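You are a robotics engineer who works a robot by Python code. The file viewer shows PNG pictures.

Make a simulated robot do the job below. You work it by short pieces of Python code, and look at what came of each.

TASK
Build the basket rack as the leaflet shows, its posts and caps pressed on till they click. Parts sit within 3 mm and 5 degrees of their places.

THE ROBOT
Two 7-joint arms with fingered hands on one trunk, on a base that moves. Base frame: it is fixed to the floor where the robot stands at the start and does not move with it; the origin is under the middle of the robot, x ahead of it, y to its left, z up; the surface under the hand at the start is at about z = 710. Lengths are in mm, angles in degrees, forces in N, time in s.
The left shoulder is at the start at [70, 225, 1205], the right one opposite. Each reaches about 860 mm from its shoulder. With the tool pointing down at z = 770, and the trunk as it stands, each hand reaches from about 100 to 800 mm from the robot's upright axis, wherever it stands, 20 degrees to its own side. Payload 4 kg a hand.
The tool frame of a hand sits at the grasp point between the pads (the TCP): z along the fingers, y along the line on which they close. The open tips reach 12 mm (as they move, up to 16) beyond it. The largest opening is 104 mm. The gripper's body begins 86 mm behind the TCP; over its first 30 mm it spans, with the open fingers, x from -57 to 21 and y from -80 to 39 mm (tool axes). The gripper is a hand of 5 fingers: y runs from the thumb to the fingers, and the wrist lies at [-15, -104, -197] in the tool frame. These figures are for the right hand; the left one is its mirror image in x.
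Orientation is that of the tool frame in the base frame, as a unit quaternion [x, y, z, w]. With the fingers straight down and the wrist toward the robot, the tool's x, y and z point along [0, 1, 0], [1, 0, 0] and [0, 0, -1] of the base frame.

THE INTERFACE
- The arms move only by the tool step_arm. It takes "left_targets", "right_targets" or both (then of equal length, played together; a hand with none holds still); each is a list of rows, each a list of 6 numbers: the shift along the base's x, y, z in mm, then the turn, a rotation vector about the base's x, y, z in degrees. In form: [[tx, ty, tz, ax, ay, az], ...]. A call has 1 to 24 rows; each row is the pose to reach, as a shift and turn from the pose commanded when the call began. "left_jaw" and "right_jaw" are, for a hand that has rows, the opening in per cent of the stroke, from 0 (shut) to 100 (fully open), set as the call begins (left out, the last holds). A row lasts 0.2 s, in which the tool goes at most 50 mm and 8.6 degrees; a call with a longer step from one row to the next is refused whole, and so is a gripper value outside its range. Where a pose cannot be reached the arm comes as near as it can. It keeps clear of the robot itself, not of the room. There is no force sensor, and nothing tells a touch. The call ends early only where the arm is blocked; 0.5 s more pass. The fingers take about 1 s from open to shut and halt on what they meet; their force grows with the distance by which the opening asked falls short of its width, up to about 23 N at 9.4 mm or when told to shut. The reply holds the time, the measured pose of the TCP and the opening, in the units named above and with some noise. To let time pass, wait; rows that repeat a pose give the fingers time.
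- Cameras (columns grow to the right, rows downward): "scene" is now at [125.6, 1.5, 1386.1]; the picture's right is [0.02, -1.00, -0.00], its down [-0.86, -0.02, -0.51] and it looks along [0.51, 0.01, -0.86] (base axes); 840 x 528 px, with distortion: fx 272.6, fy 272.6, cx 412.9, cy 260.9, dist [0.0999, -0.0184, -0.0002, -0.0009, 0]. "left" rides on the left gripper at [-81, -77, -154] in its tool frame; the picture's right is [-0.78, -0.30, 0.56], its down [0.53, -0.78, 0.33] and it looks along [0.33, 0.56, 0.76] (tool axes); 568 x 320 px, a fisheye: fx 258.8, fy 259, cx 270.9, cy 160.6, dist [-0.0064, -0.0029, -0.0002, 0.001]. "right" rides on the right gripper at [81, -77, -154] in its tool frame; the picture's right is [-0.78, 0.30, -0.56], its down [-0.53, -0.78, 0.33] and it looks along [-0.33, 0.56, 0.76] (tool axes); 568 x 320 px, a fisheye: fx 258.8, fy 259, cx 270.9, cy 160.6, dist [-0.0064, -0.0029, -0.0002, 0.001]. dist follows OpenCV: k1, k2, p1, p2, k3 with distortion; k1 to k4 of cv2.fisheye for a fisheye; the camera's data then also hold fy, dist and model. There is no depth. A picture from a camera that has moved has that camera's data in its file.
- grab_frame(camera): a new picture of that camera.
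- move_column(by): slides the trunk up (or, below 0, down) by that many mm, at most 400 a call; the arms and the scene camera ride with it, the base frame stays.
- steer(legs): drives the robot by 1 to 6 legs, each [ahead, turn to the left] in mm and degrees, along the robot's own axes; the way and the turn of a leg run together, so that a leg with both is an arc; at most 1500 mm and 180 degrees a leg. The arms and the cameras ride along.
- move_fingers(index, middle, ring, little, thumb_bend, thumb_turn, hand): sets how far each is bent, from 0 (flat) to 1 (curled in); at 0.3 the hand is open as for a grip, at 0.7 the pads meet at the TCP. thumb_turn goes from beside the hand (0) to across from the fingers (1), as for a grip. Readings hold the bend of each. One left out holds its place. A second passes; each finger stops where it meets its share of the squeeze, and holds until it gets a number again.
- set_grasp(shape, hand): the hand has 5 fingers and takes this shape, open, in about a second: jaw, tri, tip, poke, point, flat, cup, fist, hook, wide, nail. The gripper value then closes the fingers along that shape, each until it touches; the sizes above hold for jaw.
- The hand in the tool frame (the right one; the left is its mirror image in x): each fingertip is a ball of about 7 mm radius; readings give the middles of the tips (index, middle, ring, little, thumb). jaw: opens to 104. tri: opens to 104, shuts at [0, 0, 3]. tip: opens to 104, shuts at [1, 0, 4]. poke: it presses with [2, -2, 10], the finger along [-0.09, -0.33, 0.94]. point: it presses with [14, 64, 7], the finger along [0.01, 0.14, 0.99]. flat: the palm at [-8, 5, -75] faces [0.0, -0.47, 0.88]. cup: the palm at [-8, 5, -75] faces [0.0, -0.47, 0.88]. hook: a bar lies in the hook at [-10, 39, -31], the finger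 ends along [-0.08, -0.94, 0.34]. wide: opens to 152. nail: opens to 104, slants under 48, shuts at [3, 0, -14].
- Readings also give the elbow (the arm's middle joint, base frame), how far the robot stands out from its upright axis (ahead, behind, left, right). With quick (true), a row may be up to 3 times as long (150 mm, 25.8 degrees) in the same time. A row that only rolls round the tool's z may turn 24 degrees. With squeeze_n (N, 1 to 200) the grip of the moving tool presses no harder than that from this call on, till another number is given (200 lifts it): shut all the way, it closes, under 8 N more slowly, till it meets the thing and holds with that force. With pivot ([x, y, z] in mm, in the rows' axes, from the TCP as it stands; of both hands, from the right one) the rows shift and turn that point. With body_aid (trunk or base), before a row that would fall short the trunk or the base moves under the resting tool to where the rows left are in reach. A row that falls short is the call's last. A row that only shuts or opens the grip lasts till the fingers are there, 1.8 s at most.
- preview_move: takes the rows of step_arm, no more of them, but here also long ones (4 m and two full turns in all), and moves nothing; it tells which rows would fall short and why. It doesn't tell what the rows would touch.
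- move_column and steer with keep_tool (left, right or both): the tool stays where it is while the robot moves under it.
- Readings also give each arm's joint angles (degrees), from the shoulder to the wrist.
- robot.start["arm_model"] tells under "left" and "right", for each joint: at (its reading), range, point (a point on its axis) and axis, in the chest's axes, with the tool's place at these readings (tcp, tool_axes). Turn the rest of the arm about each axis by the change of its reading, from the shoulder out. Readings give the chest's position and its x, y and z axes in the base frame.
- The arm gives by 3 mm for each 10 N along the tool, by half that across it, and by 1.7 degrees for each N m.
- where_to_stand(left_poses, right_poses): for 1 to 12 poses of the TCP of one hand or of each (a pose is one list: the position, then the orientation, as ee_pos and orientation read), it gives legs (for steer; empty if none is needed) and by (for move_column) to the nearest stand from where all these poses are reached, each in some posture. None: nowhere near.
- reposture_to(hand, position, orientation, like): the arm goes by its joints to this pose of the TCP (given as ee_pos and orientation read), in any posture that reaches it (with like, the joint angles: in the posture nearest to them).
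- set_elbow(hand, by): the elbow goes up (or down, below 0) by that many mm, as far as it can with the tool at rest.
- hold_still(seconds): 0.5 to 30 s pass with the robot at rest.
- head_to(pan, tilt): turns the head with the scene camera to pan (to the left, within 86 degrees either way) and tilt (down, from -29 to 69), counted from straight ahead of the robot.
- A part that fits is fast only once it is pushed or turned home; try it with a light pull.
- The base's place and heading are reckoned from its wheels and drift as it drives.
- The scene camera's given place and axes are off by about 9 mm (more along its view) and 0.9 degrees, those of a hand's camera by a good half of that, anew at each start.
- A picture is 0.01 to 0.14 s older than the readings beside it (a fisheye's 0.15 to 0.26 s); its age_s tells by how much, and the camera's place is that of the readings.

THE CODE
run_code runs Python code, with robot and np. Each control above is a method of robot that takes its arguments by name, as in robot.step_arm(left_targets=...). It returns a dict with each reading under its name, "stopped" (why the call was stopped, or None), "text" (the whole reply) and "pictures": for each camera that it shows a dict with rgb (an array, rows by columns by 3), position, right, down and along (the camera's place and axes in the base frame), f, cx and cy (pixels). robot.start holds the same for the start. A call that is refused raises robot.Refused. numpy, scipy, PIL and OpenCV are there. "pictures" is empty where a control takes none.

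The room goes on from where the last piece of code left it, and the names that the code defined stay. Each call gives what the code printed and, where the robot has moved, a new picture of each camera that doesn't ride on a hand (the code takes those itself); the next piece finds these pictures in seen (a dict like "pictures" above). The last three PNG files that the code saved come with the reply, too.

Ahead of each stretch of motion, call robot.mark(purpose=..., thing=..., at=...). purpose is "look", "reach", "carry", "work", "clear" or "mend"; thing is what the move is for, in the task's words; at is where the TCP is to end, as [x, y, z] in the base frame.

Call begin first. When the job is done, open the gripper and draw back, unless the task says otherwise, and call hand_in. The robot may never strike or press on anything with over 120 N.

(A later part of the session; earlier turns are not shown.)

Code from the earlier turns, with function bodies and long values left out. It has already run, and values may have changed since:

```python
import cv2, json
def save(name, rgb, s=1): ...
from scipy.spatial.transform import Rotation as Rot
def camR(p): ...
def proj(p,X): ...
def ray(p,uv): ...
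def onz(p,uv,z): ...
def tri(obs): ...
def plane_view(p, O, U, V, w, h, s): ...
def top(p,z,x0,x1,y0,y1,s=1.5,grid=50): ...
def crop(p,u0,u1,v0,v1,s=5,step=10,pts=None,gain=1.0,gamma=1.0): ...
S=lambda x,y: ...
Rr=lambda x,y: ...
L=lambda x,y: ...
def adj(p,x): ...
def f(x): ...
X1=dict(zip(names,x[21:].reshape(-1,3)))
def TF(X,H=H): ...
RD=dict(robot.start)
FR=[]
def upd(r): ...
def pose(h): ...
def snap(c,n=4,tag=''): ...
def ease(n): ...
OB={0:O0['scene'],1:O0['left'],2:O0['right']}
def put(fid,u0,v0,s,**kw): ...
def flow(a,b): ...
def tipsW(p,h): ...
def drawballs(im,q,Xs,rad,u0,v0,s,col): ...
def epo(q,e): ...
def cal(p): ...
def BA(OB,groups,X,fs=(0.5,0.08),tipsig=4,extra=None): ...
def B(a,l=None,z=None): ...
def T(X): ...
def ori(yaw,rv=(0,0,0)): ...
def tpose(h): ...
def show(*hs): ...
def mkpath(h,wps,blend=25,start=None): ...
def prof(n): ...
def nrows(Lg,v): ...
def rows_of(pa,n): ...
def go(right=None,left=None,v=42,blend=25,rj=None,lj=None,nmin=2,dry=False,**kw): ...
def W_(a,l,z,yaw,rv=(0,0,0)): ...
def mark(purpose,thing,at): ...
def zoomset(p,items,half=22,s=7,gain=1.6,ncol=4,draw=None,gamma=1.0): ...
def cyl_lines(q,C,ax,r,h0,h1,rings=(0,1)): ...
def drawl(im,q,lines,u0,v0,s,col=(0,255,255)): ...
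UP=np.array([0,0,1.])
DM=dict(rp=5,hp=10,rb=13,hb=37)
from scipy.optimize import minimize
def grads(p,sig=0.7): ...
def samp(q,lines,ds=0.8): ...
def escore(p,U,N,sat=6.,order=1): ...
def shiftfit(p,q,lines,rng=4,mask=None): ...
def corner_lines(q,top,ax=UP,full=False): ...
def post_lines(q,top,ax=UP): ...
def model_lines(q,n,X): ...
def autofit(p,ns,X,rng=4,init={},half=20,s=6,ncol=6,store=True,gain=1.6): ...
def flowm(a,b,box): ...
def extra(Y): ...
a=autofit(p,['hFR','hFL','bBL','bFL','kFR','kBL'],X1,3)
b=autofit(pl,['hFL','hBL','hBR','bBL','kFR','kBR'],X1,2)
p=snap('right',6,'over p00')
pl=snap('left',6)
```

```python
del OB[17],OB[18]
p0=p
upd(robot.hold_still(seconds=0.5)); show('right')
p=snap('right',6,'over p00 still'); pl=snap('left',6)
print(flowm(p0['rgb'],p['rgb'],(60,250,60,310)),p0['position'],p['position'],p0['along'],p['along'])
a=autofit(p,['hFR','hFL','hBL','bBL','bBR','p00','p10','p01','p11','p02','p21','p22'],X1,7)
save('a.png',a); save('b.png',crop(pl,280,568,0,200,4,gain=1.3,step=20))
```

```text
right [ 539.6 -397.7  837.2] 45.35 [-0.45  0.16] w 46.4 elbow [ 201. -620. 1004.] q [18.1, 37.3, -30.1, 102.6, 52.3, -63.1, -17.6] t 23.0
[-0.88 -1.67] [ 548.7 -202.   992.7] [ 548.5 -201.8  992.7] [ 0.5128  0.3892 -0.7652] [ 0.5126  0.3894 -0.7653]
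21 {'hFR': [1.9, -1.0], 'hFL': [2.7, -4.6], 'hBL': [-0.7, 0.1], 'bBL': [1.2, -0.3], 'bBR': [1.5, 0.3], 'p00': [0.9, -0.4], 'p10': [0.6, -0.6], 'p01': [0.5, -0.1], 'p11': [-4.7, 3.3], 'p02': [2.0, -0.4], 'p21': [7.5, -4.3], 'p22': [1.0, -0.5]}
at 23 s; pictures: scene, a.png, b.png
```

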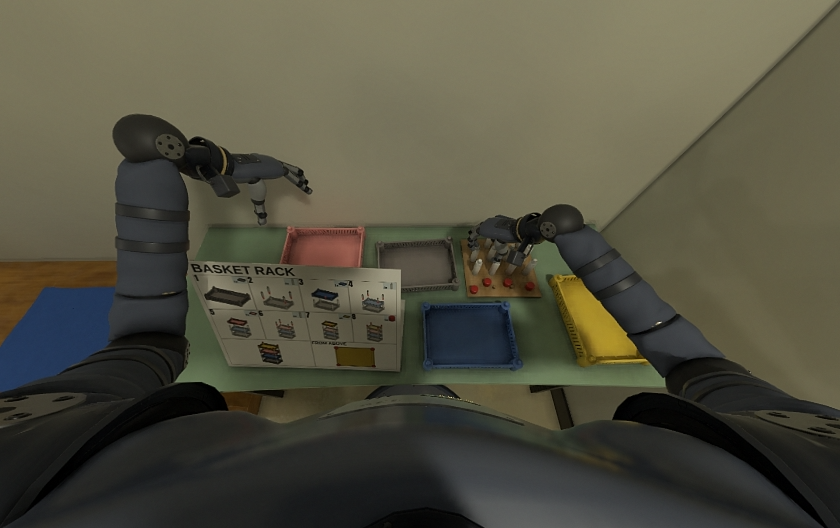

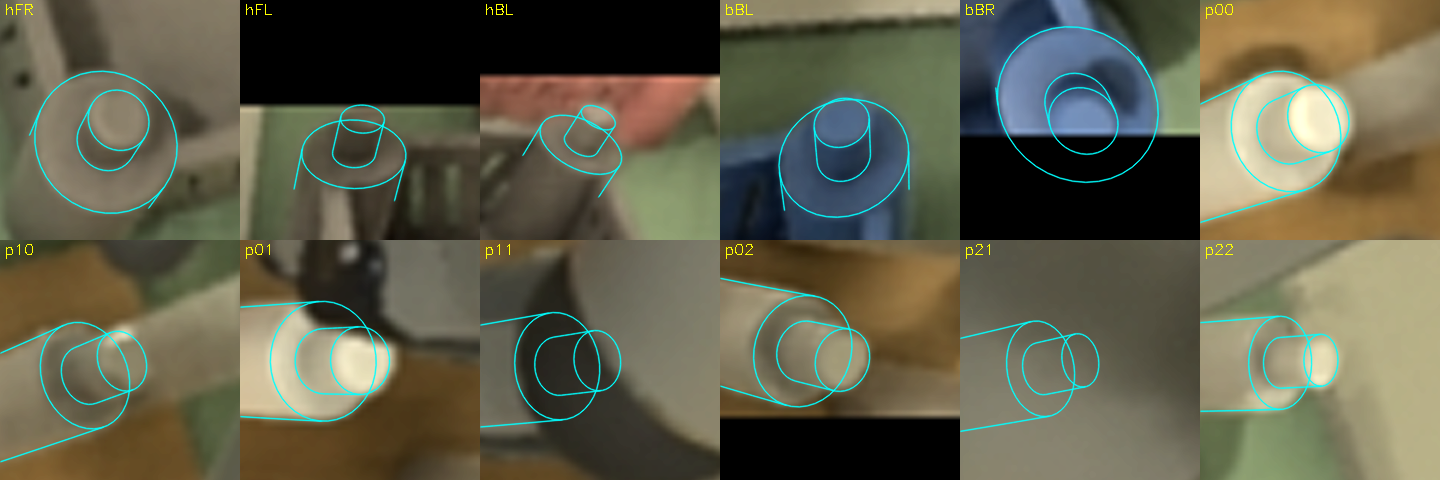

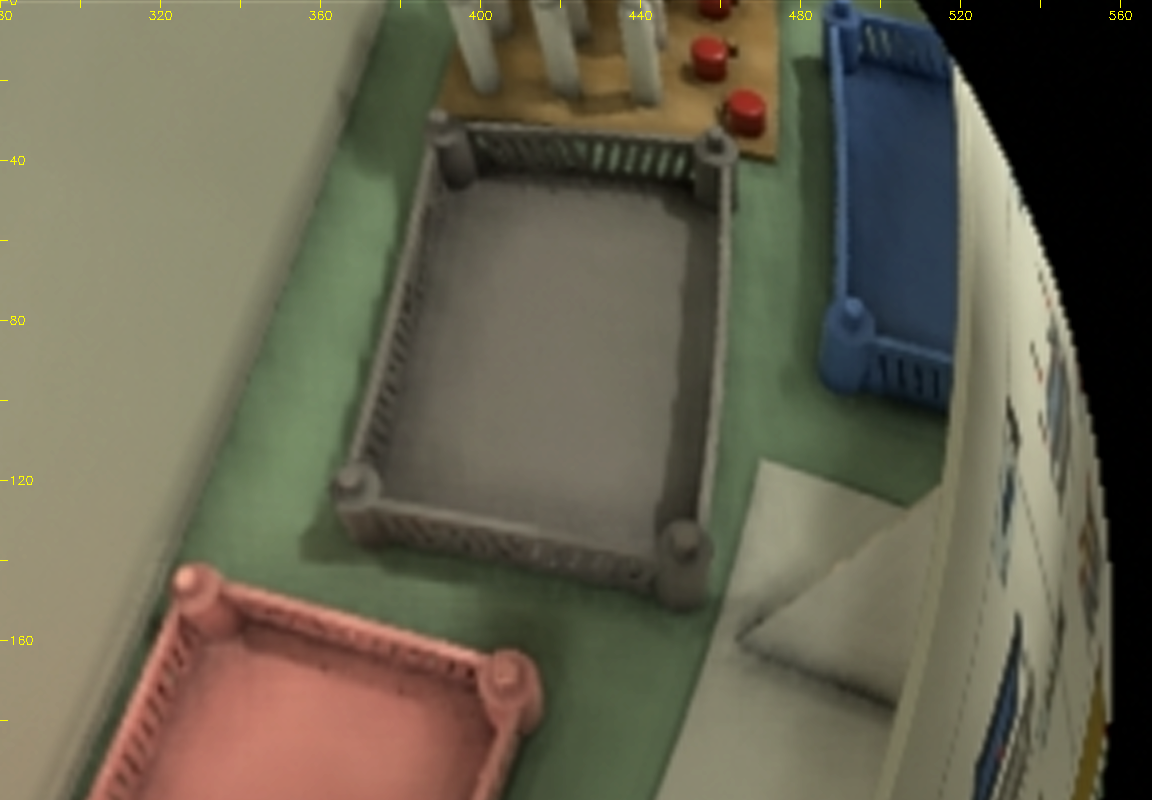

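```python
for n in('p11','p21'): del OB[21][n]
del OB[5]
ini={'hFL':(451,134.5),'hBL':(367,120),'hFR':(458.7,34),'hBR':(389.5,29.5),'bBL':(493,76),'bBR':(490,2),'kFR':(406.5,168),'kBR':(326.5,145)}
b=autofit(pl,['hFL','hBL','hFR','hBR','bBL','kFR','kBR'],X1,1.5,init=ini,ncol=7,half=16)
groups=[lambda n:n[0]=='p',lambda n:n[0] in 'ghbky',lambda n:n[0]=='t',lambda n:n[0]=='w']
def extra(Y):
    r=[]
    for b in 'ghbky':
        if all(b+c in Y for c in('FL','FR','BL','BR')):
            r+=list((Y[b+'FL']+Y[b+'BR']-Y[b+'FR']-Y[b+'BL'])[:2]/0.1)
            r.append((np.linalg.norm(Y[b+'FL']-Y[b+'BR'])-np.linalg.norm(Y[b+'FR']-Y[b+'BL']))/0.1)
            if b in 'hbk': r+=[(np.linalg.norm(Y[b+'FL']-Y[b+k])-np.linalg.norm(Y['gFL']-Y['g'+k]))/0.1 for k in('FR','BL')]
    return np.array(r)
names=BA(OB,groups,X1,extra=extra,tipsig=8)
for n in names:
    if n[0] in 'hp': print(n,T(X1[n]).round(1),end='; ')
print(np.linalg.norm(X1['gFL']-X1['gFR']),np.linalg.norm(X1['gFL']-X1['gBL']))
q=cal(p)
def sc(x):
    rq,hq,rp,hp=x[:4]; t=0
    for k,n in enumerate(['p00','p01','p02']):
        Ls=cyl_lines(q,X1[n],UP,rp,-hp,0)+cyl_lines(q,X1[n],UP,rq,-hp-hq,-hp); U,N=samp(q,Ls); t+=escore(p,U+x[4+2*k:6+2*k],N)
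    return -t
for h0 in(62,66,70):
    s_=minimize(sc,[9,h0,4.9,10,0,0,0,0,0,0],method='Powell'); print(s_.x.round(2),s_.fun)
im=crop(p,190,330,135,290,7,gain=1.1); drawballs(im,q,tipsW(p,'right')[[0,1,4]],7,190,135,7,(255,0,0))
for n in('p00','p01'): drawl(im,q,post_lines(q,X1[n]),190,135,7)
save('a.png',im); save('b.png',b)
```

```text
22 {'hFL': [-3.8, 5.6], 'hBL': [1.1, 0.3], 'hFR': [-1.2, 0.7], 'hBR': [2.5, -2.7], 'bBL': [-0.8, 0.1], 'kFR': [-1.1, -0.1], 'kBR': [-0.5, 0.1]}
[[  0.59   2.63 -26.54  -0.48   0.02   0.16]
 [ -3.93   2.94  -2.37  -0.33   0.37  -0.17]
 [ -2.16   8.02   4.8   -0.7    0.66   0.15]] 
sd [[1.79 1.88 2.33 0.11 0.13 0.14]
 [1.43 1.11 1.84 0.12 0.11 0.12]
 [1.31 0.98 1.78 0.11 0.1  0.12]] 
z [795.7 760.8 711.9 718.9] [2.3 2.3 3.6 2.5] ep [ 7.43  2.07 -0.37] rms 0.87
0 scene [ 0.03 -0.01  0.27  0.02  0.01  0.02] rms 0.4 ['gFR', 'yFR']
1 left [-0.22 -0.32 -0.21 -0.01  0.04 -0.05] rms 0.22 []
2 right [ 0.38  0.14 -0.17 -0.02 -0.03  0.04] rms 0.21 []
3 scene [ 0.12 -0.03 -0.04 -0.02  0.02 -0.04] rms 0.3 []
4 left [-0.78  0.29 -0.33 -0.02 -0.06  0.06] rms 0.5 ['kFL']
6 scene [-0.15  0.06 -0.3  -0.01 -0.03  0.02] rms 0.36 ['gBL']
8 right [-0.3  -0.12  0.25  0.02  0.02 -0.08] rms 0.28 []
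7 left [ 0.22  0.04  0.85 -0.02 -0.07  0.03] rms 0.32 []
9 right [ 0.1  -0.31  0.48 -0.    0.09  0.05] rms 0.22 []
15 right [ 0.06  0.47 -0.24 -0.01 -0.02 -0.02] rms 0.21 []
16 left [ 0.38  0.05  0.1   0.02  0.06 -0.03] rms 0.38 []
21 right [-0.27 -0.01 -0.2  -0.01 -0.02  0.02] rms 0.2 []
22 left [ 0.17 -0.03 -0.3   0.01  0.05 -0.01] rms 0.15 []
hBL [ 631.1 -108.7  760.8]; hBR [ 642.8 -324.3  760.7]; hFL [ 485.2 -116.6  760.7]; hFR [ 496.9 -332.2  760.7]; p00 [ 539.8 -396.7  795.7]; p01 [ 539.2 -446.7  795.6]; p02 [ 538.8 -496.8  795.7]; p03 [ 537.7 -546.5  795.7]; p10 [ 588.1 -397.4  795.7]; p11 [ 587.6 -447.7  795.7]; p12 [ 586.5 -497.4  795.7]; p13 [ 585.3 -546.7  795.7]; p20 [ 636.6 -398.4  795.7]; p21 [ 635.4 -448.4  795.7]; p22 [ 634.5 -498.1  795.7]; p23 [ 633.4 -547.1  795.6]; 215.87826164509164 146.07956556359974
[ 9.23 64.58  4.73  9.76  0.41 -0.11  0.24 -0.13  1.05 -0.15] -3.9915556299642168
[ 9.23 64.58  4.73  9.76  0.41 -0.11  0.24 -0.13  1.05 -0.15] -3.9915830888604225
[ 9.23 64.58  4.73  9.76  0.41 -0.11  0.24 -0.13  1.05 -0.15] -3.9915448781326903
at 23 s; pictures: a.png, b.png
```

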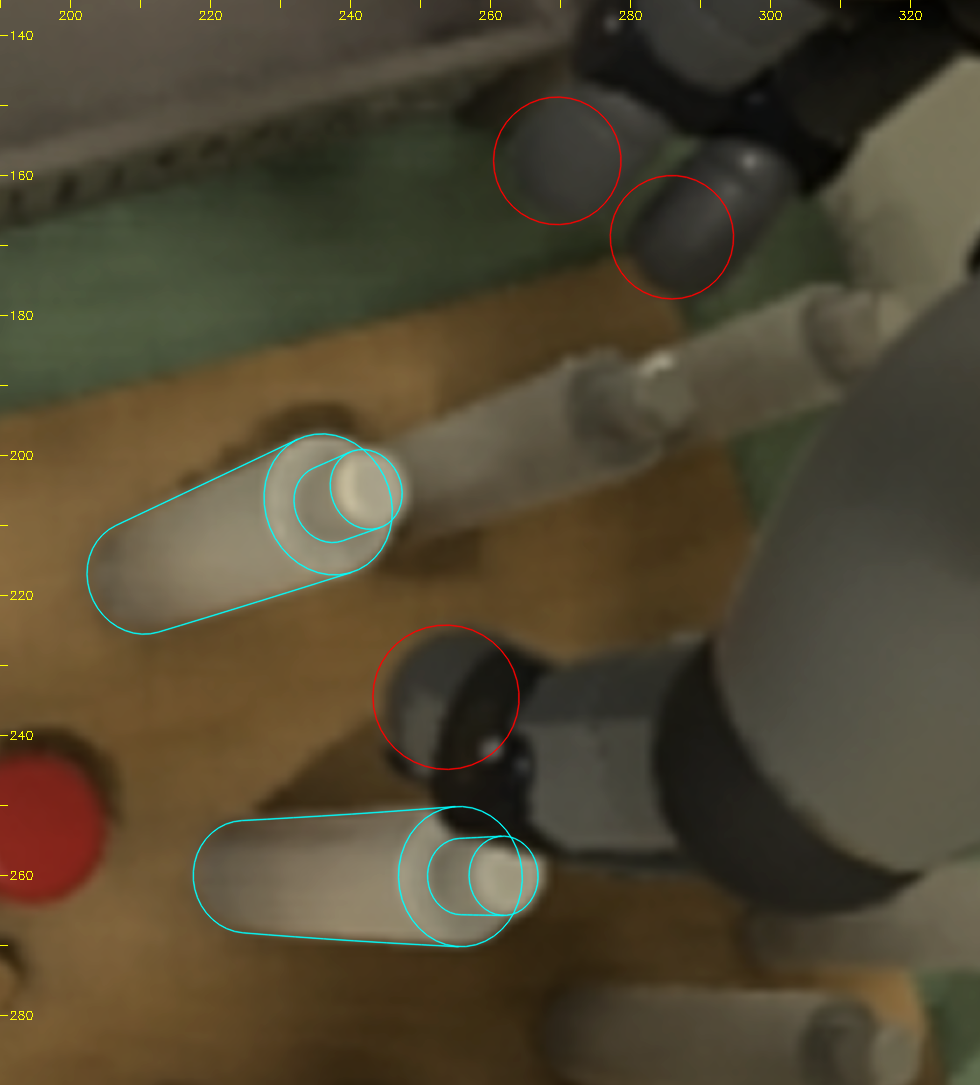

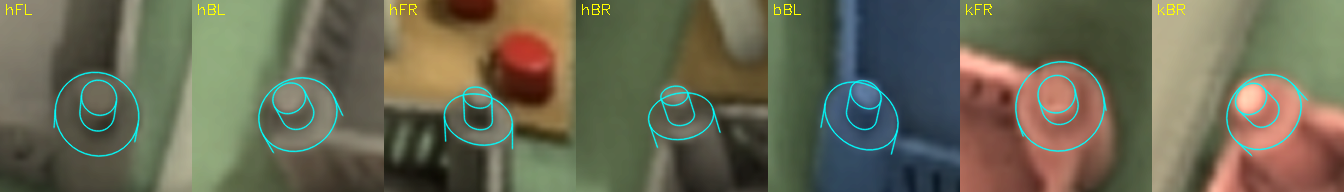

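```python
DM.update(rq=9.1,hq=65,rp=4.8,hb=40)
def settle(): upd(robot.hold_still(seconds=0.5))
def grip(h,val,**kw):
    return upd(robot.step_arm(**{h+'_targets':[[0,0,0,0,0,0]],h+'_jaw':val},**kw))
mark('reach','post 1',[539.3,-397.2,768])
go(right=[W_(539.3,-397.2,768,45)],v=25); show('right')
grip('right',0); show('right'); print(RD['right_fingertips'],RD['right_bend'])
settle(); show('right'); print(RD['right_fingertips'])
p=snap('right',6,'gripped p00'); q=cal(p)
im=crop(p,190,340,135,270,7,gain=1.2); drawballs(im,q,tipsW(p,'right')[[0,1,4]],7,190,135,7,(255,0,0))
for n in('p00','p01'): drawl(im,q,post_lines(q,X1[n]),190,135,7)
save('a.png',im)
```

```text
right [ 540.6 -398.7  769.3] 44.9 [ 0.16 -0.38] w 46.4 elbow [ 193. -609.  989.] q [15.2, 34.2, -32.5, 93.4, 50.1, -54.0, -23.3] t 24.3
right [ 540.8 -398.6  769. ] 44.9 [ 0.06 -0.32] w 9.1 elbow [ 193. -609.  989.] q [15.1, 34.2, -32.5, 93.4, 50.1, -53.9, -23.3] t 26.4
[[9.4, 14.2, 4.2], [-10.0, 7.4, 2.2], [-25.3, -6.6, -60.6], [-36.1, -8.6, -65.6], [1.0, -9.9, 2.0]] [0.64, 0.71, 0.98, 0.99, 0.66, 1.0]
right [ 540.6 -398.7  768.9] 44.9 [ 0.13 -0.22] w 8.5 elbow [ 193. -609.  989.] q [15.1, 34.2, -32.5, 93.4, 50.1, -53.9, -23.3] t 26.9
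[[7.8, 15.4, 4.2], [-10.4, 5.2, 2.6], [-25.0, -6.3, -64.0], [-35.9, -7.1, -69.2], [1.0, -9.9, 2.0]]
at 27 s; pictures: scene, a.png
```

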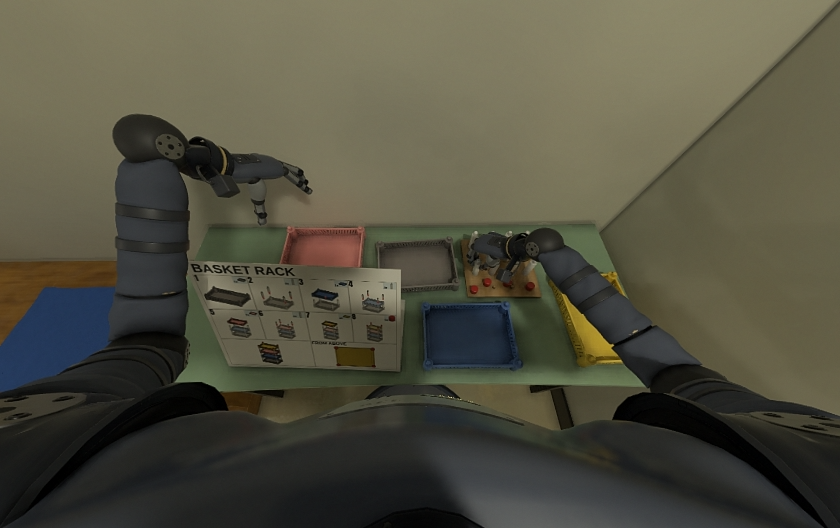

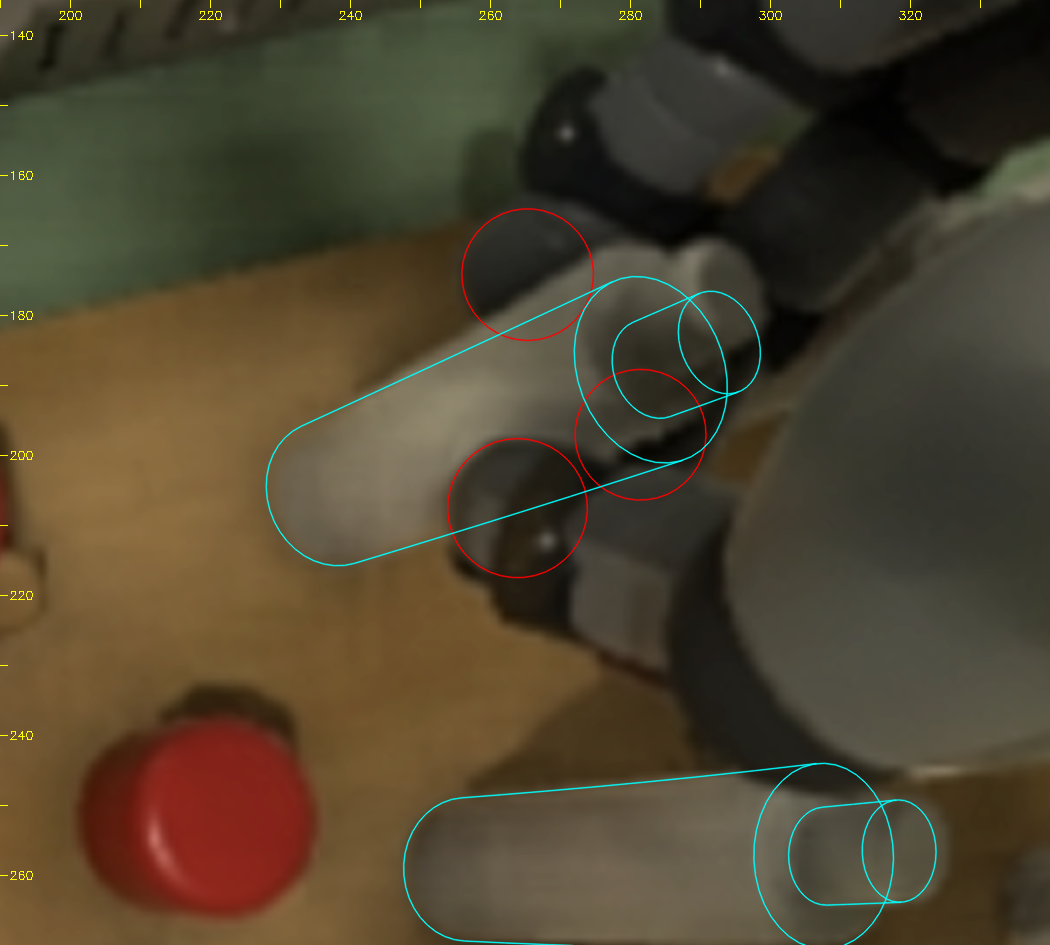

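```python
mark('mend','post 1',[539.5,-397,768])
go(right=[W_(539.5,-397.0,768,45)],rj=28,nmin=4); settle(); show('right'); print(RD['right_fingertips'])
p=snap('right',6,'reopened p00'); q=cal(p)
im=crop(p,190,340,135,270,5,gain=1.2); drawballs(im,q,tipsW(p,'right')[[0,1,4]],7,190,135,5,(255,0,0))
for n in('p00','p01'): drawl(im,q,post_lines(q,X1[n]),190,135,5)
save('a.png',im)
```

```text
right [ 538.7 -396.9  767.8] 44.9 [0.13 0.19] w 27.6 elbow [ 194. -606.  989.] q [14.8, 34.0, -32.5, 93.2, 50.4, -53.3, -23.5] t 29.4
[[9.7, 22.3, 4.1], [-8.6, 21.2, 3.3], [-24.7, -6.7, -55.7], [-36.0, -8.3, -61.7], [0.0, -22.5, 2.8]]
at 29 s; pictures: scene, a.png
```

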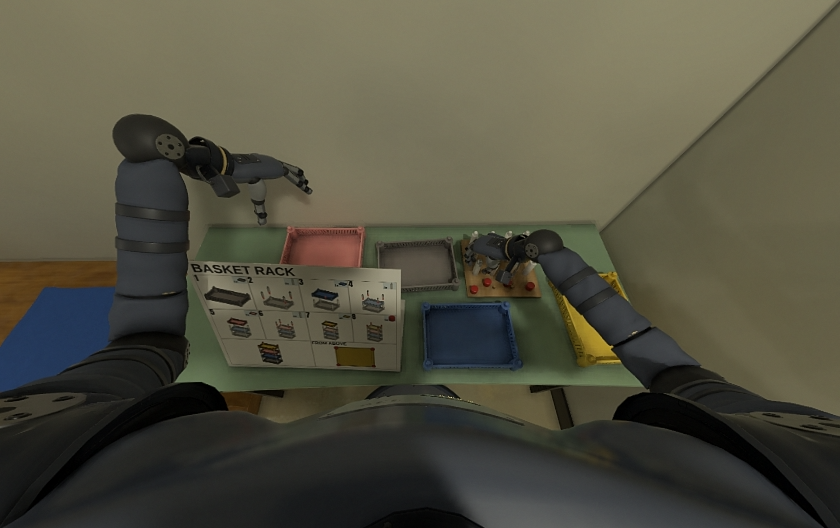

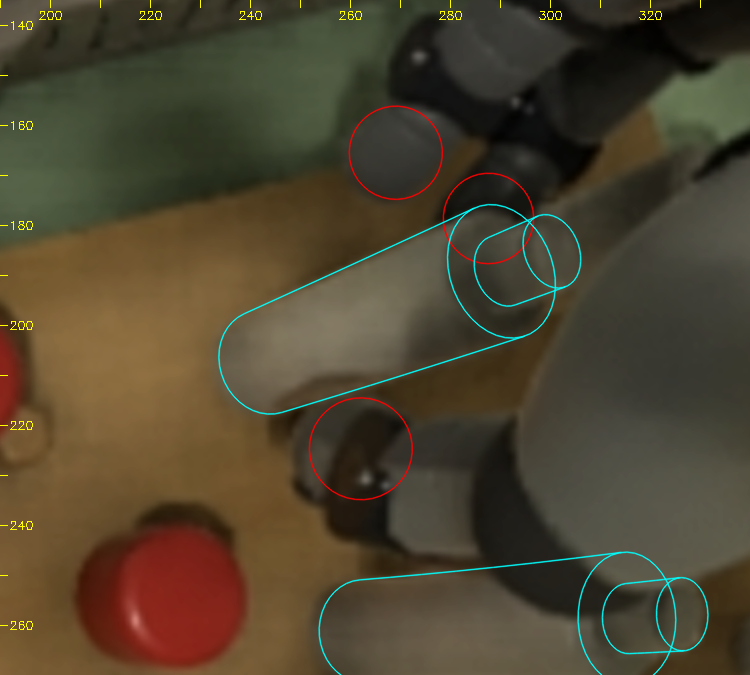

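```python
grip('right',9); show('right'); print(RD['right_fingertips'],RD['right_bend'])
settle(); show('right'); print(RD['right_fingertips'])
p=snap('right',6,'gripped p00'); q=cal(p)
im=crop(p,190,340,135,270,6,gain=1.4); drawballs(im,q,tipsW(p,'right')[[0,1,4]],7,190,135,6,(255,0,0))
for n in('p00','p01'): drawl(im,q,post_lines(q,X1[n]),190,135,6)
save('a.png',im)
```

```text
right [ 538.8 -396.8  767.8] 44.9 [0.13 0.19] w 12.2 elbow [ 194. -606.  989.] q [14.8, 34.0, -32.5, 93.2, 50.4, -53.3, -23.5] t 30.7
[[8.2, 11.1, 4.0], [-8.2, 12.9, 2.7], [-24.9, -6.8, -61.3], [-36.0, -6.4, -67.4], [0.7, -13.6, 3.1]] [0.67, 0.66, 0.99, 1.0, 0.66, 1.0]
right [ 538.8 -396.8  767.8] 44.9 [0.13 0.19] w 12.4 elbow [ 194. -606.  989.] q [14.8, 34.0, -32.5, 93.2, 50.4, -53.3, -23.5] t 31.2
[[8.2, 11.1, 4.0], [-9.9, 14.3, 2.6], [-24.8, -5.3, -63.5], [-36.1, -6.6, -70.4], [-0.3, -13.4, 3.3]]
at 31 s; pictures: scene, a.png
```

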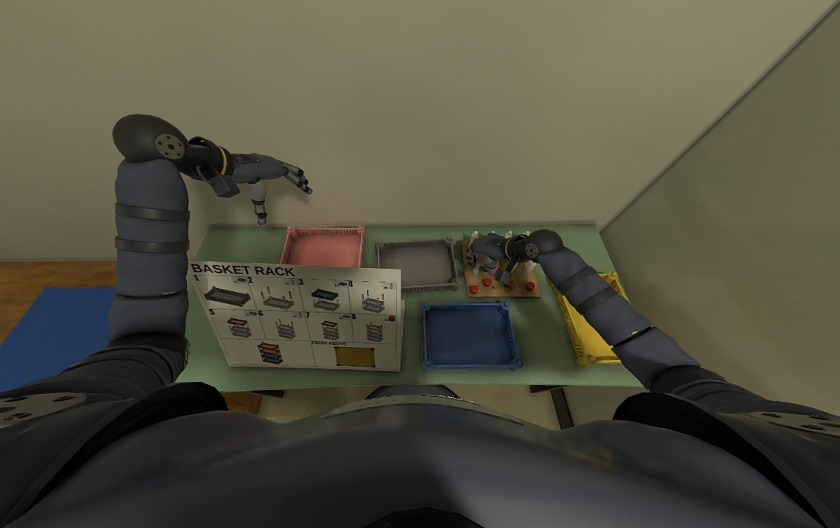

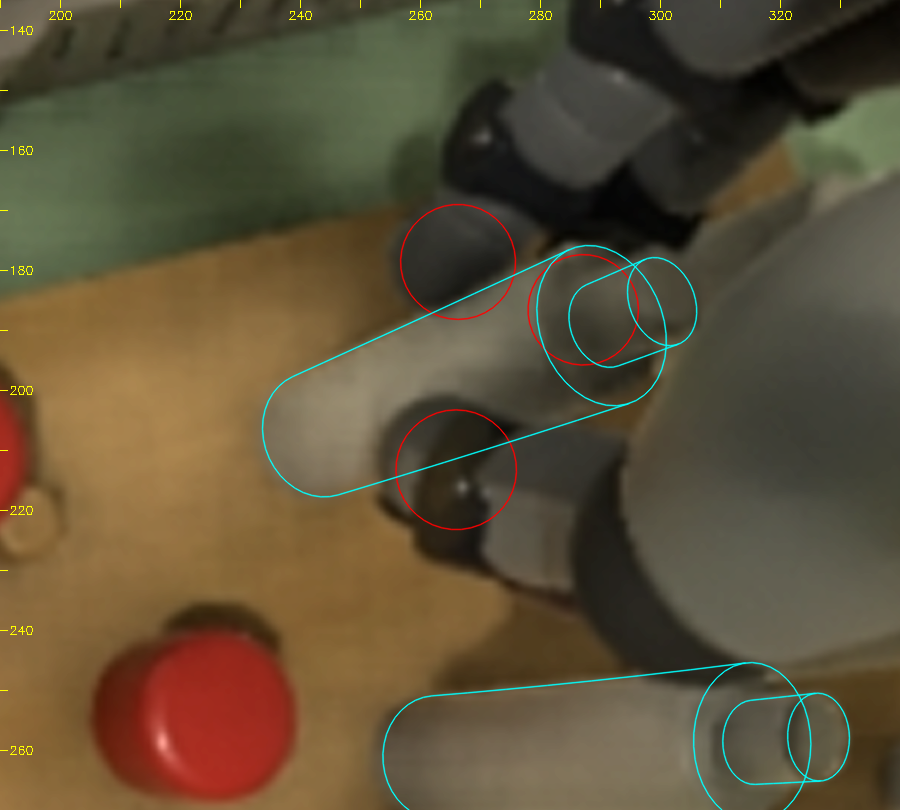

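```python
def toolpose(p):
    """tool pose from the camera's given place (less noisy than the readings)"""
    h=p['cam']; R=Rot.from_matrix(camR(p)@MR[h].T); return p['position']-R.apply(MT[h]),R
MT={};MR={}
for h in ['left','right']:
    ts=[];Rs=[]
    for f in FR:
        if f['cam']==h:
            t=np.array(f['rd'][h+'_ee_pos']);R=Rot.from_quat(f['rd'][h+'_orientation'])
            ts.append(R.inv().apply(f['position']-t)); Rs.append(R.inv().as_matrix()@camR(f))
    MT[h]=np.median(ts,0); MR[h]=Rot.from_matrix(Rs).mean().as_matrix(); print(h,MT[h].round(2),np.std(ts,0).round(2))
t_,R_=toolpose(p); TOP0=R_.inv().apply(X1['p00']-t_); print('post top in tool',TOP0.round(2))
mark('carry','post 1',[497,-332,813])
go(right=[W_(538.8,-396.8,828,45),W_(496.9,-332.2,828,45),W_(496.9,-332.2,814,45)],v=25,blend=[14,10]); settle(); show('right')
p=snap('right',8,'hover FR'); pl=snap('left',8)
save('a.png',crop(p,170,330,140,270,7,gain=1.4)); save('b.png',crop(pl,400,520,0,80,8,gain=1.4))
```

```text
left [ -81.08  -76.54 -155.1 ] [0.87 0.27 0.41]
right [  81.67  -76.95 -154.19] [0.84 0.73 0.75]
post top in tool [ -1.75   1.1  -29.22]
right [ 496.  -332.3  810.9] 44.9 [ 0.22 -0.29] w 12.3 elbow [ 177. -596.  975.] q [11.8, 31.3, -34.5, 109.1, 37.7, -62.6, -8.7] t 34.0
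at 34 s; pictures: scene, a.png, b.png
```

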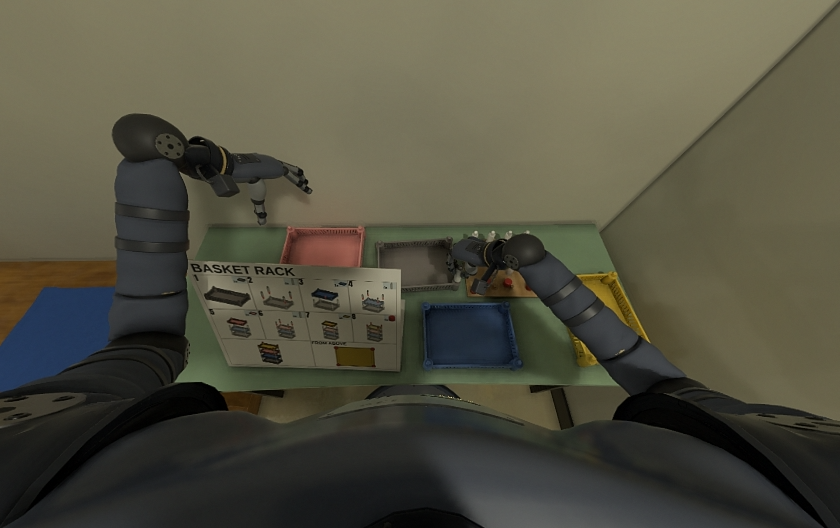

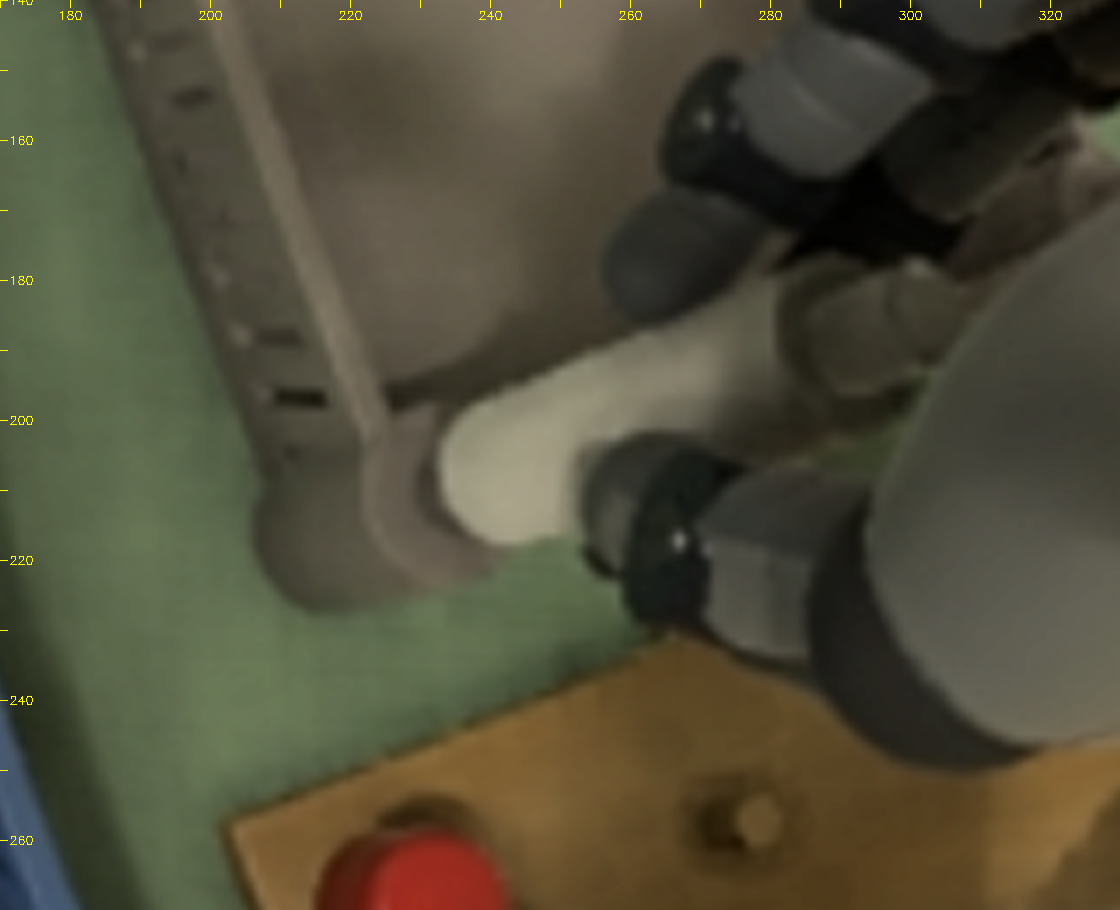

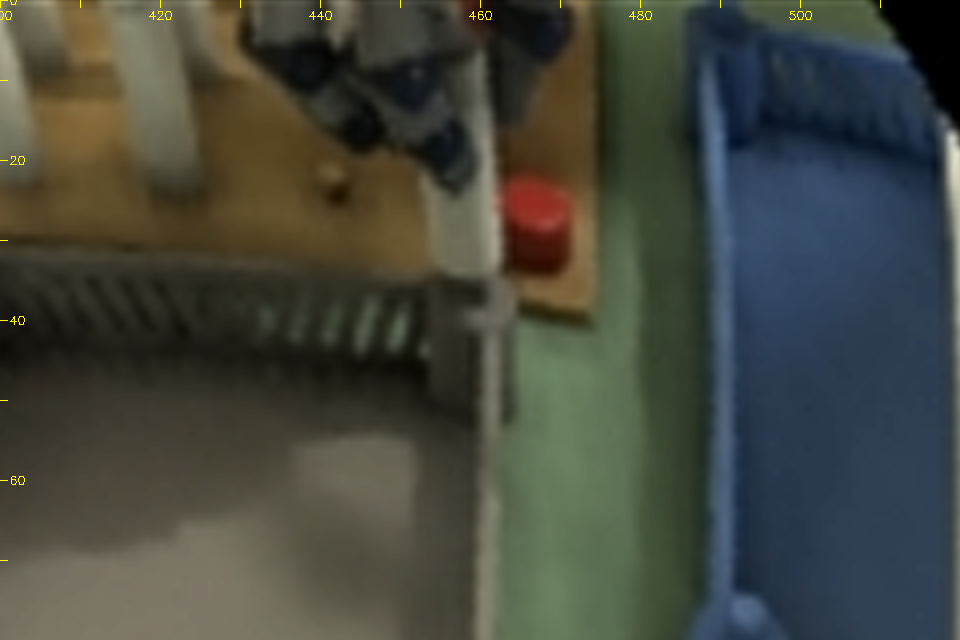

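```python
def axis_of(tx,ty):
    v=B(np.tan(np.radians(tx)),np.tan(np.radians(ty)),1); return v/np.linalg.norm(v)
def held_lines(q,bot,ax,kind='post'):
    if kind=='post':
        top=bot+ax*(DM['hq']+DM['hp']); return post_lines(q,top,ax)
    return cyl_lines(q,bot,ax,DM['rc'],0,DM['hc'])
def hull_mask(q,lines,pad=1.2):
    pts=np.vstack([proj(q,Lw) for Lw in lines]).astype(np.float32); hull=cv2.convexHull(pts)
    return lambda U: np.array([cv2.pointPolygonTest(hull,(float(u[0]),float(u[1])),True)<-pad for u in U])
def thumb_mask(p):
    q=cal(p); t,R=toolpose(p); sg=1 if p['cam']=='right' else -1
    tips=np.array(p['rd'][p['cam']+'_fingertips']); th=tips[4]
    polys=[]
    def ball(C,r):
        X=t+R.apply(C); d=X-q['position']; d/=np.linalg.norm(d); a=np.cross(d,[0.3,0.2,1]); a/=np.linalg.norm(a); b=np.cross(d,a)
        k=np.linspace(0,2*np.pi,24)[:,None]; return X+r*(np.cos(k)*a+np.sin(k)*b)
    m1=hull_mask(q,[ball(th,9),ball(th+[0,-8,-6],9),ball(th+[0,-22,-28],10)],0.5)
    m2=lambda U: ~((U[:,0]>296)&(U[:,1]>160+(330-U[:,0])*0.9)) if sg>0 else np.ones(len(U),bool)
    return lambda U: m1(U)&m2(U)
def samp3(q,lines_fn,x,mask=None,ds=0.7):
    """fixed sample parameters so that the score is smooth in x"""
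    Ls=lines_fn(x); ns=[max(3,int(np.linalg.norm(np.diff(proj(q,Lw),axis=0),axis=1).sum()/ds)) for Lw in Ls]
    def UN(x):
        U=[];N=[]
        for Lw,n in zip(lines_fn(x),ns):
            uv=proj(q,Lw); t=np.linspace(0,len(uv)-1,n); w=np.stack([np.interp(t,np.arange(len(uv)),uv[:,j]) for j in(0,1)],1)
            d=np.gradient(w,axis=0); d/=np.linalg.norm(d,axis=1)[:,None]+1e-9; U.append(w); N.append(np.stack([d[:,1],-d[:,0]],1))
        return np.vstack(U),np.vstack(N)
    U,_=UN(x); k=(U[:,0]>2)&(U[:,1]>2)&(U[:,0]<565)&(U[:,1]<317)
    if mask is not None: k&=mask(U)
    return lambda x:tuple(a[k] for a in UN(x))
def gfit(p,lines_fn,x0,sig,mask=None,grid=None,w=0.01):
    q=cal(p); x0=np.array(x0,float); sig=np.array(sig,float); UN=samp3(q,lines_fn,x0,mask)
    cost=lambda x:-escore(p,*UN(x))+w*np.sum(((x-x0)/sig)**2)
    x=x0.copy()
    if grid:
        (i,j),r_,st=grid; best=1e9
        for a in np.arange(-r_,r_+.01,st):
            for b in np.arange(-r_,r_+.01,st):
                y=x0.copy(); y[i]+=a; y[j]+=b; c=cost(y)
                if c<best: best,x=c,y
    s_=minimize(cost,x,method='Nelder-Mead',options=dict(initial_simplex=np.vstack([x,x+np.diag(np.minimum(sig*.3,.6))]),xatol=0.02,fatol=1e-4,maxfev=900))
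    return s_.x,escore(p,*UN(s_.x))
def fit_held(p,bot_tool,ax_tool=(0,0,-1),kind='post',rng=3,zsig=0.3):
    """returns foot (table frame), tilt of the top toward +a,+l"""
    q=cal(p); t,R=toolpose(p); b0=T(t+R.apply(bot_tool)); a0=T(R.apply(ax_tool)); Lg=bot_tool[2]-3.5
    g0=b0+a0*Lg
    def unpack(x):
        b=np.array([x[0],x[1],x[2]]); v=np.array([x[3]-x[0],x[4]-x[1],g0[2]-b0[2]]); return B(b),B(v/np.linalg.norm(v))
    x,s_=gfit(p,lambda x:held_lines(q,*unpack(x),kind),np.r_[b0,g0[:2]],[4,4,zsig,1.5,1.5],thumb_mask(p),grid=((0,1),rng,0.75))
    b,ax=unpack(x); return b,ax,s_
def fit_boss(p,X,mask=None,rng=3,full=True):
    q=cal(p); x,s_=gfit(p,lambda x:corner_lines(q,np.array([x[0],x[1],X[2]]),full=full),X[:2],[8,8],mask,grid=((0,1),rng,0.6))
    return np.r_[x,X[2]],s_
def tiltof(ax): v=T(ax); return np.degrees(np.arctan2(v[:2],v[2]))
BOT=TOP0+[0,0,75]
b,ax,s1=fit_held(p,BOT); q=cal(p); hm=hull_mask(q,held_lines(q,b,ax)); tm=thumb_mask(p)
Xb,s2=fit_boss(p,X1['hFR'],lambda U:hm(U)&tm(U))
print('foot',T(b).round(2),'tilt',tiltof(ax).round(2),s1,'boss',T(Xb).round(2),s2,'pred',T(X1['hFR']).round(2))
im=crop(p,195,320,160,240,8,gain=1.4); drawl(im,q,held_lines(q,b,ax),195,160,8); drawl(im,q,corner_lines(q,Xb,full=True),195,160,8,(255,0,255))
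ql=cal(pl); d1,_=shiftfit(pl,ql,cyl_lines(ql,b,ax,DM['rq'],0,25,rings=(0,)),3); d2,_=shiftfit(pl,ql,corner_lines(ql,Xb,full=True),3,hull_mask(ql,held_lines(ql,b,ax)))
print('left cam shifts',d1,d2)
im2=crop(pl,440,480,10,60,12.8,gain=1.4); drawl(im2,ql,held_lines(ql,b,ax),440-d1[0],10-d1[1],12.8); drawl(im2,ql,corner_lines(ql,Xb,full=True),440-d2[0],10-d2[1],12.8,(255,0,255))
save('a.png',np.hstack([im,im2]))
```

```text
foot [ 496.17 -333.1   765.29] tilt [1.83 0.41] 1.3570179264026174 boss [ 495.4  -333.19  760.71] 0.8216081352447333 pred [ 496.93 -332.2   760.71]
left cam shifts [-0.9  0.5] [-1.1  0.5]
at 34 s; pictures: a.png
```

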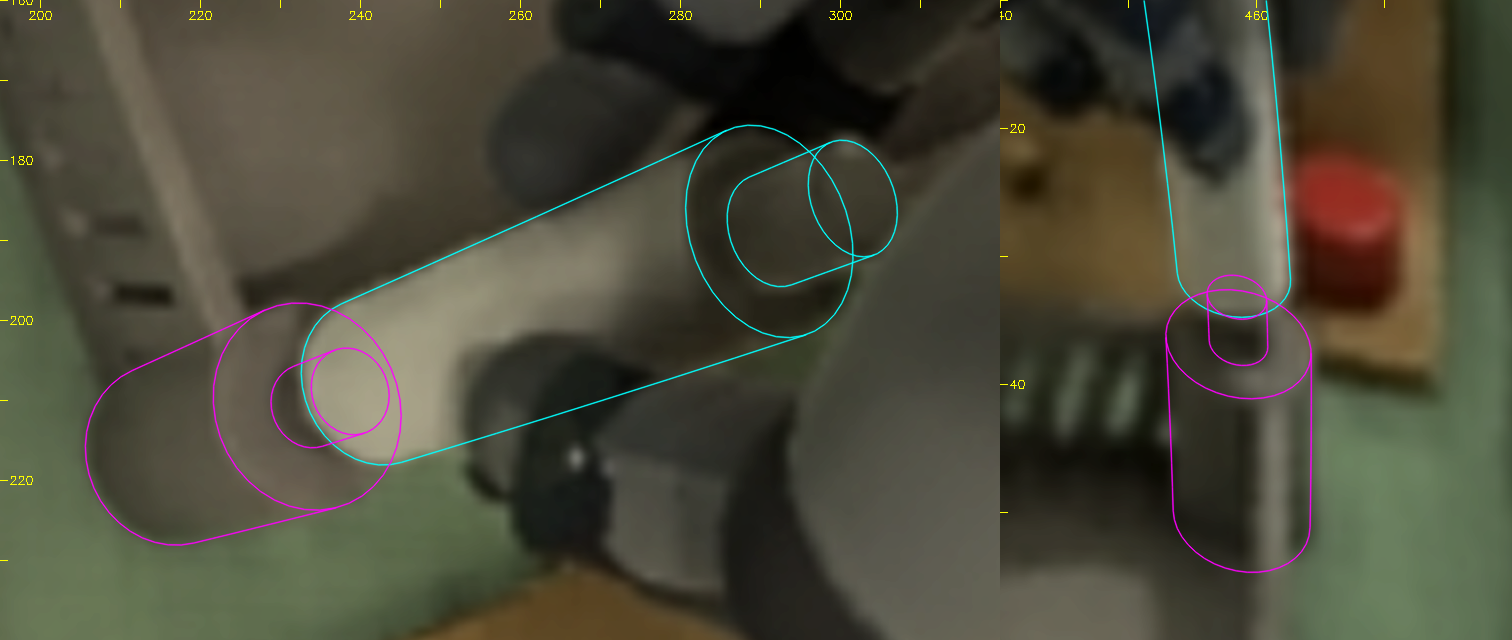

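```python
def rel(h,d,n=None,rot=(0,0,0),v=8,**kw):
    d=np.array(d,float); n=n or max(1,int(np.ceil(np.linalg.norm(d)/v)))
    rows=[list(np.r_[B(d)*k,B(rot)*k].round(3)) for k in np.arange(1,n+1)/n]
    return upd(robot.step_arm(**{h+'_targets':rows},**kw))
def intool(p,X): t,R=toolpose(p); return R.inv().apply(X-t)
def look_post(bot,X,tag='',zsig=3,save_as='a.png',kind='post'):
    p=snap('right',8,tag); q=cal(p)
    b,ax,s1=fit_held(p,bot,kind=kind,zsig=zsig); hm=hull_mask(q,held_lines(q,b,ax,kind)); tm=thumb_mask(p)
    Xb,s2=fit_boss(p,X,lambda U:hm(U)&tm(U))
    print(tag,'foot',T(b).round(2),'in tool',intool(p,b).round(2),'tilt',tiltof(ax).round(1),'boss',T(Xb).round(2),'foot-seat',(T(b-Xb)+[0,0,10]).round(2),'scores %.2f %.2f'%(s1,s2))
    im=crop(p,195,320,160,240,6,gain=1.4); raw=im.copy(); drawl(im,q,held_lines(q,b,ax,kind),195,160,6); drawl(im,q,corner_lines(q,Xb,full=True),195,160,6,(255,0,255))
    if save_as: save(save_as,np.hstack([raw,im]))
    return p,b,ax,Xb
print('in tool before',intool(p,b).round(2)); BOT=intool(p,b)
mark('work','post 1',[495.4,-332.3,796])
rel('right',[-0.6,0,-14],n=4); settle(); show('right')
p,b,ax,Xb=look_post(BOT,Xb,'lowered'); pl=snap('left',8); save('b.png',crop(pl,440,480,10,60,10,gain=1.4))
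```

```text
in tool before [-0.85  0.03 45.8 ]
right [ 496.8 -330.5  799. ] 45.01 [ 0.25 -0.45] w 13.1 elbow [ 177. -593.  974.] q [11.3, 30.8, -35.0, 107.2, 37.3, -60.7, -9.6] t 35.9
lowered foot [ 497.4  -333.14  752.91] in tool [-1.03 -0.24 45.61] tilt [1.8 0.9] boss [ 497.22 -333.28  760.71] foot-seat [0.19 0.14 2.21] scores 1.31 0.70
at 36 s; pictures: scene, a.png, b.png
```

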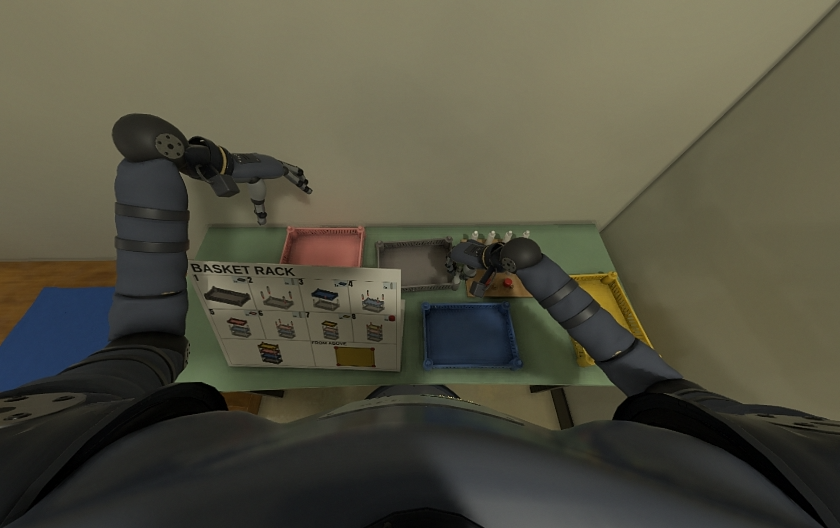

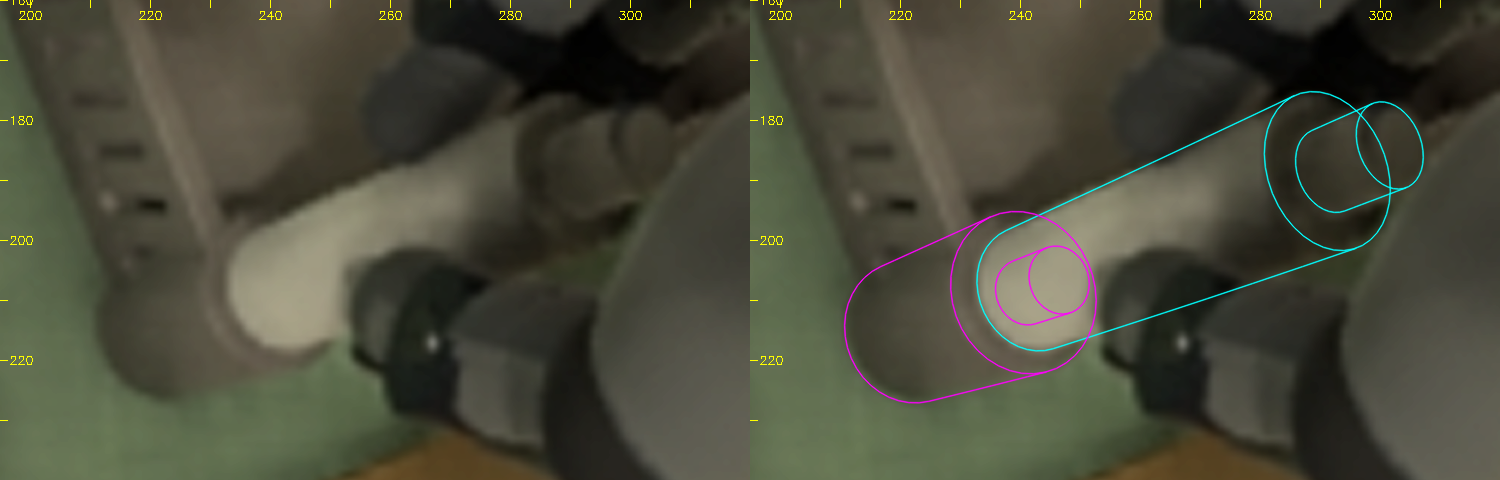

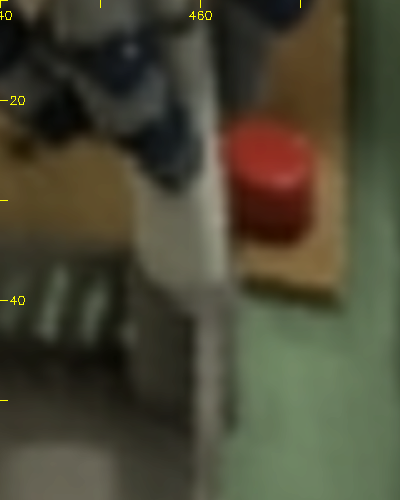

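```python
z0=tpose('right')[0][2]
upd(robot.step_arm(right_targets=[[0,0,0,0,0,0],[0,0,-2,0,0,0],[0,0,-4,0,0,0],[0,0,-6,0,0,0]],right_jaw=5)); settle(); show('right'); print(RD['right_fingertips'])
p,b,ax,Xb=look_post(BOT,Xb,'pressed'); pl=snap('left',8); save('b.png',crop(pl,440,480,10,60,10,gain=1.4))
```

```text
right [ 495.  -332.1  796.3] 44.9 [ 0.44 -0.16] w 11.9 elbow [ 174. -590.  976.] q [11.0, 30.9, -35.0, 106.8, 37.3, -59.9, -9.9] t 37.7
[[8.8, 8.9, 2.8], [-10.4, 11.8, 2.8], [-24.9, -4.0, -64.1], [-37.0, -5.5, -69.9], [1.6, -11.5, 1.3]]
pressed foot [ 492.39 -333.38  751.08] in tool [ 1.29 -2.34 45.39] tilt [4.3 0.2] boss [ 496.62 -333.16  760.71] foot-seat [-4.23 -0.22  0.37] scores 1.06 0.83
at 38 s; pictures: scene, a.png, b.png
```

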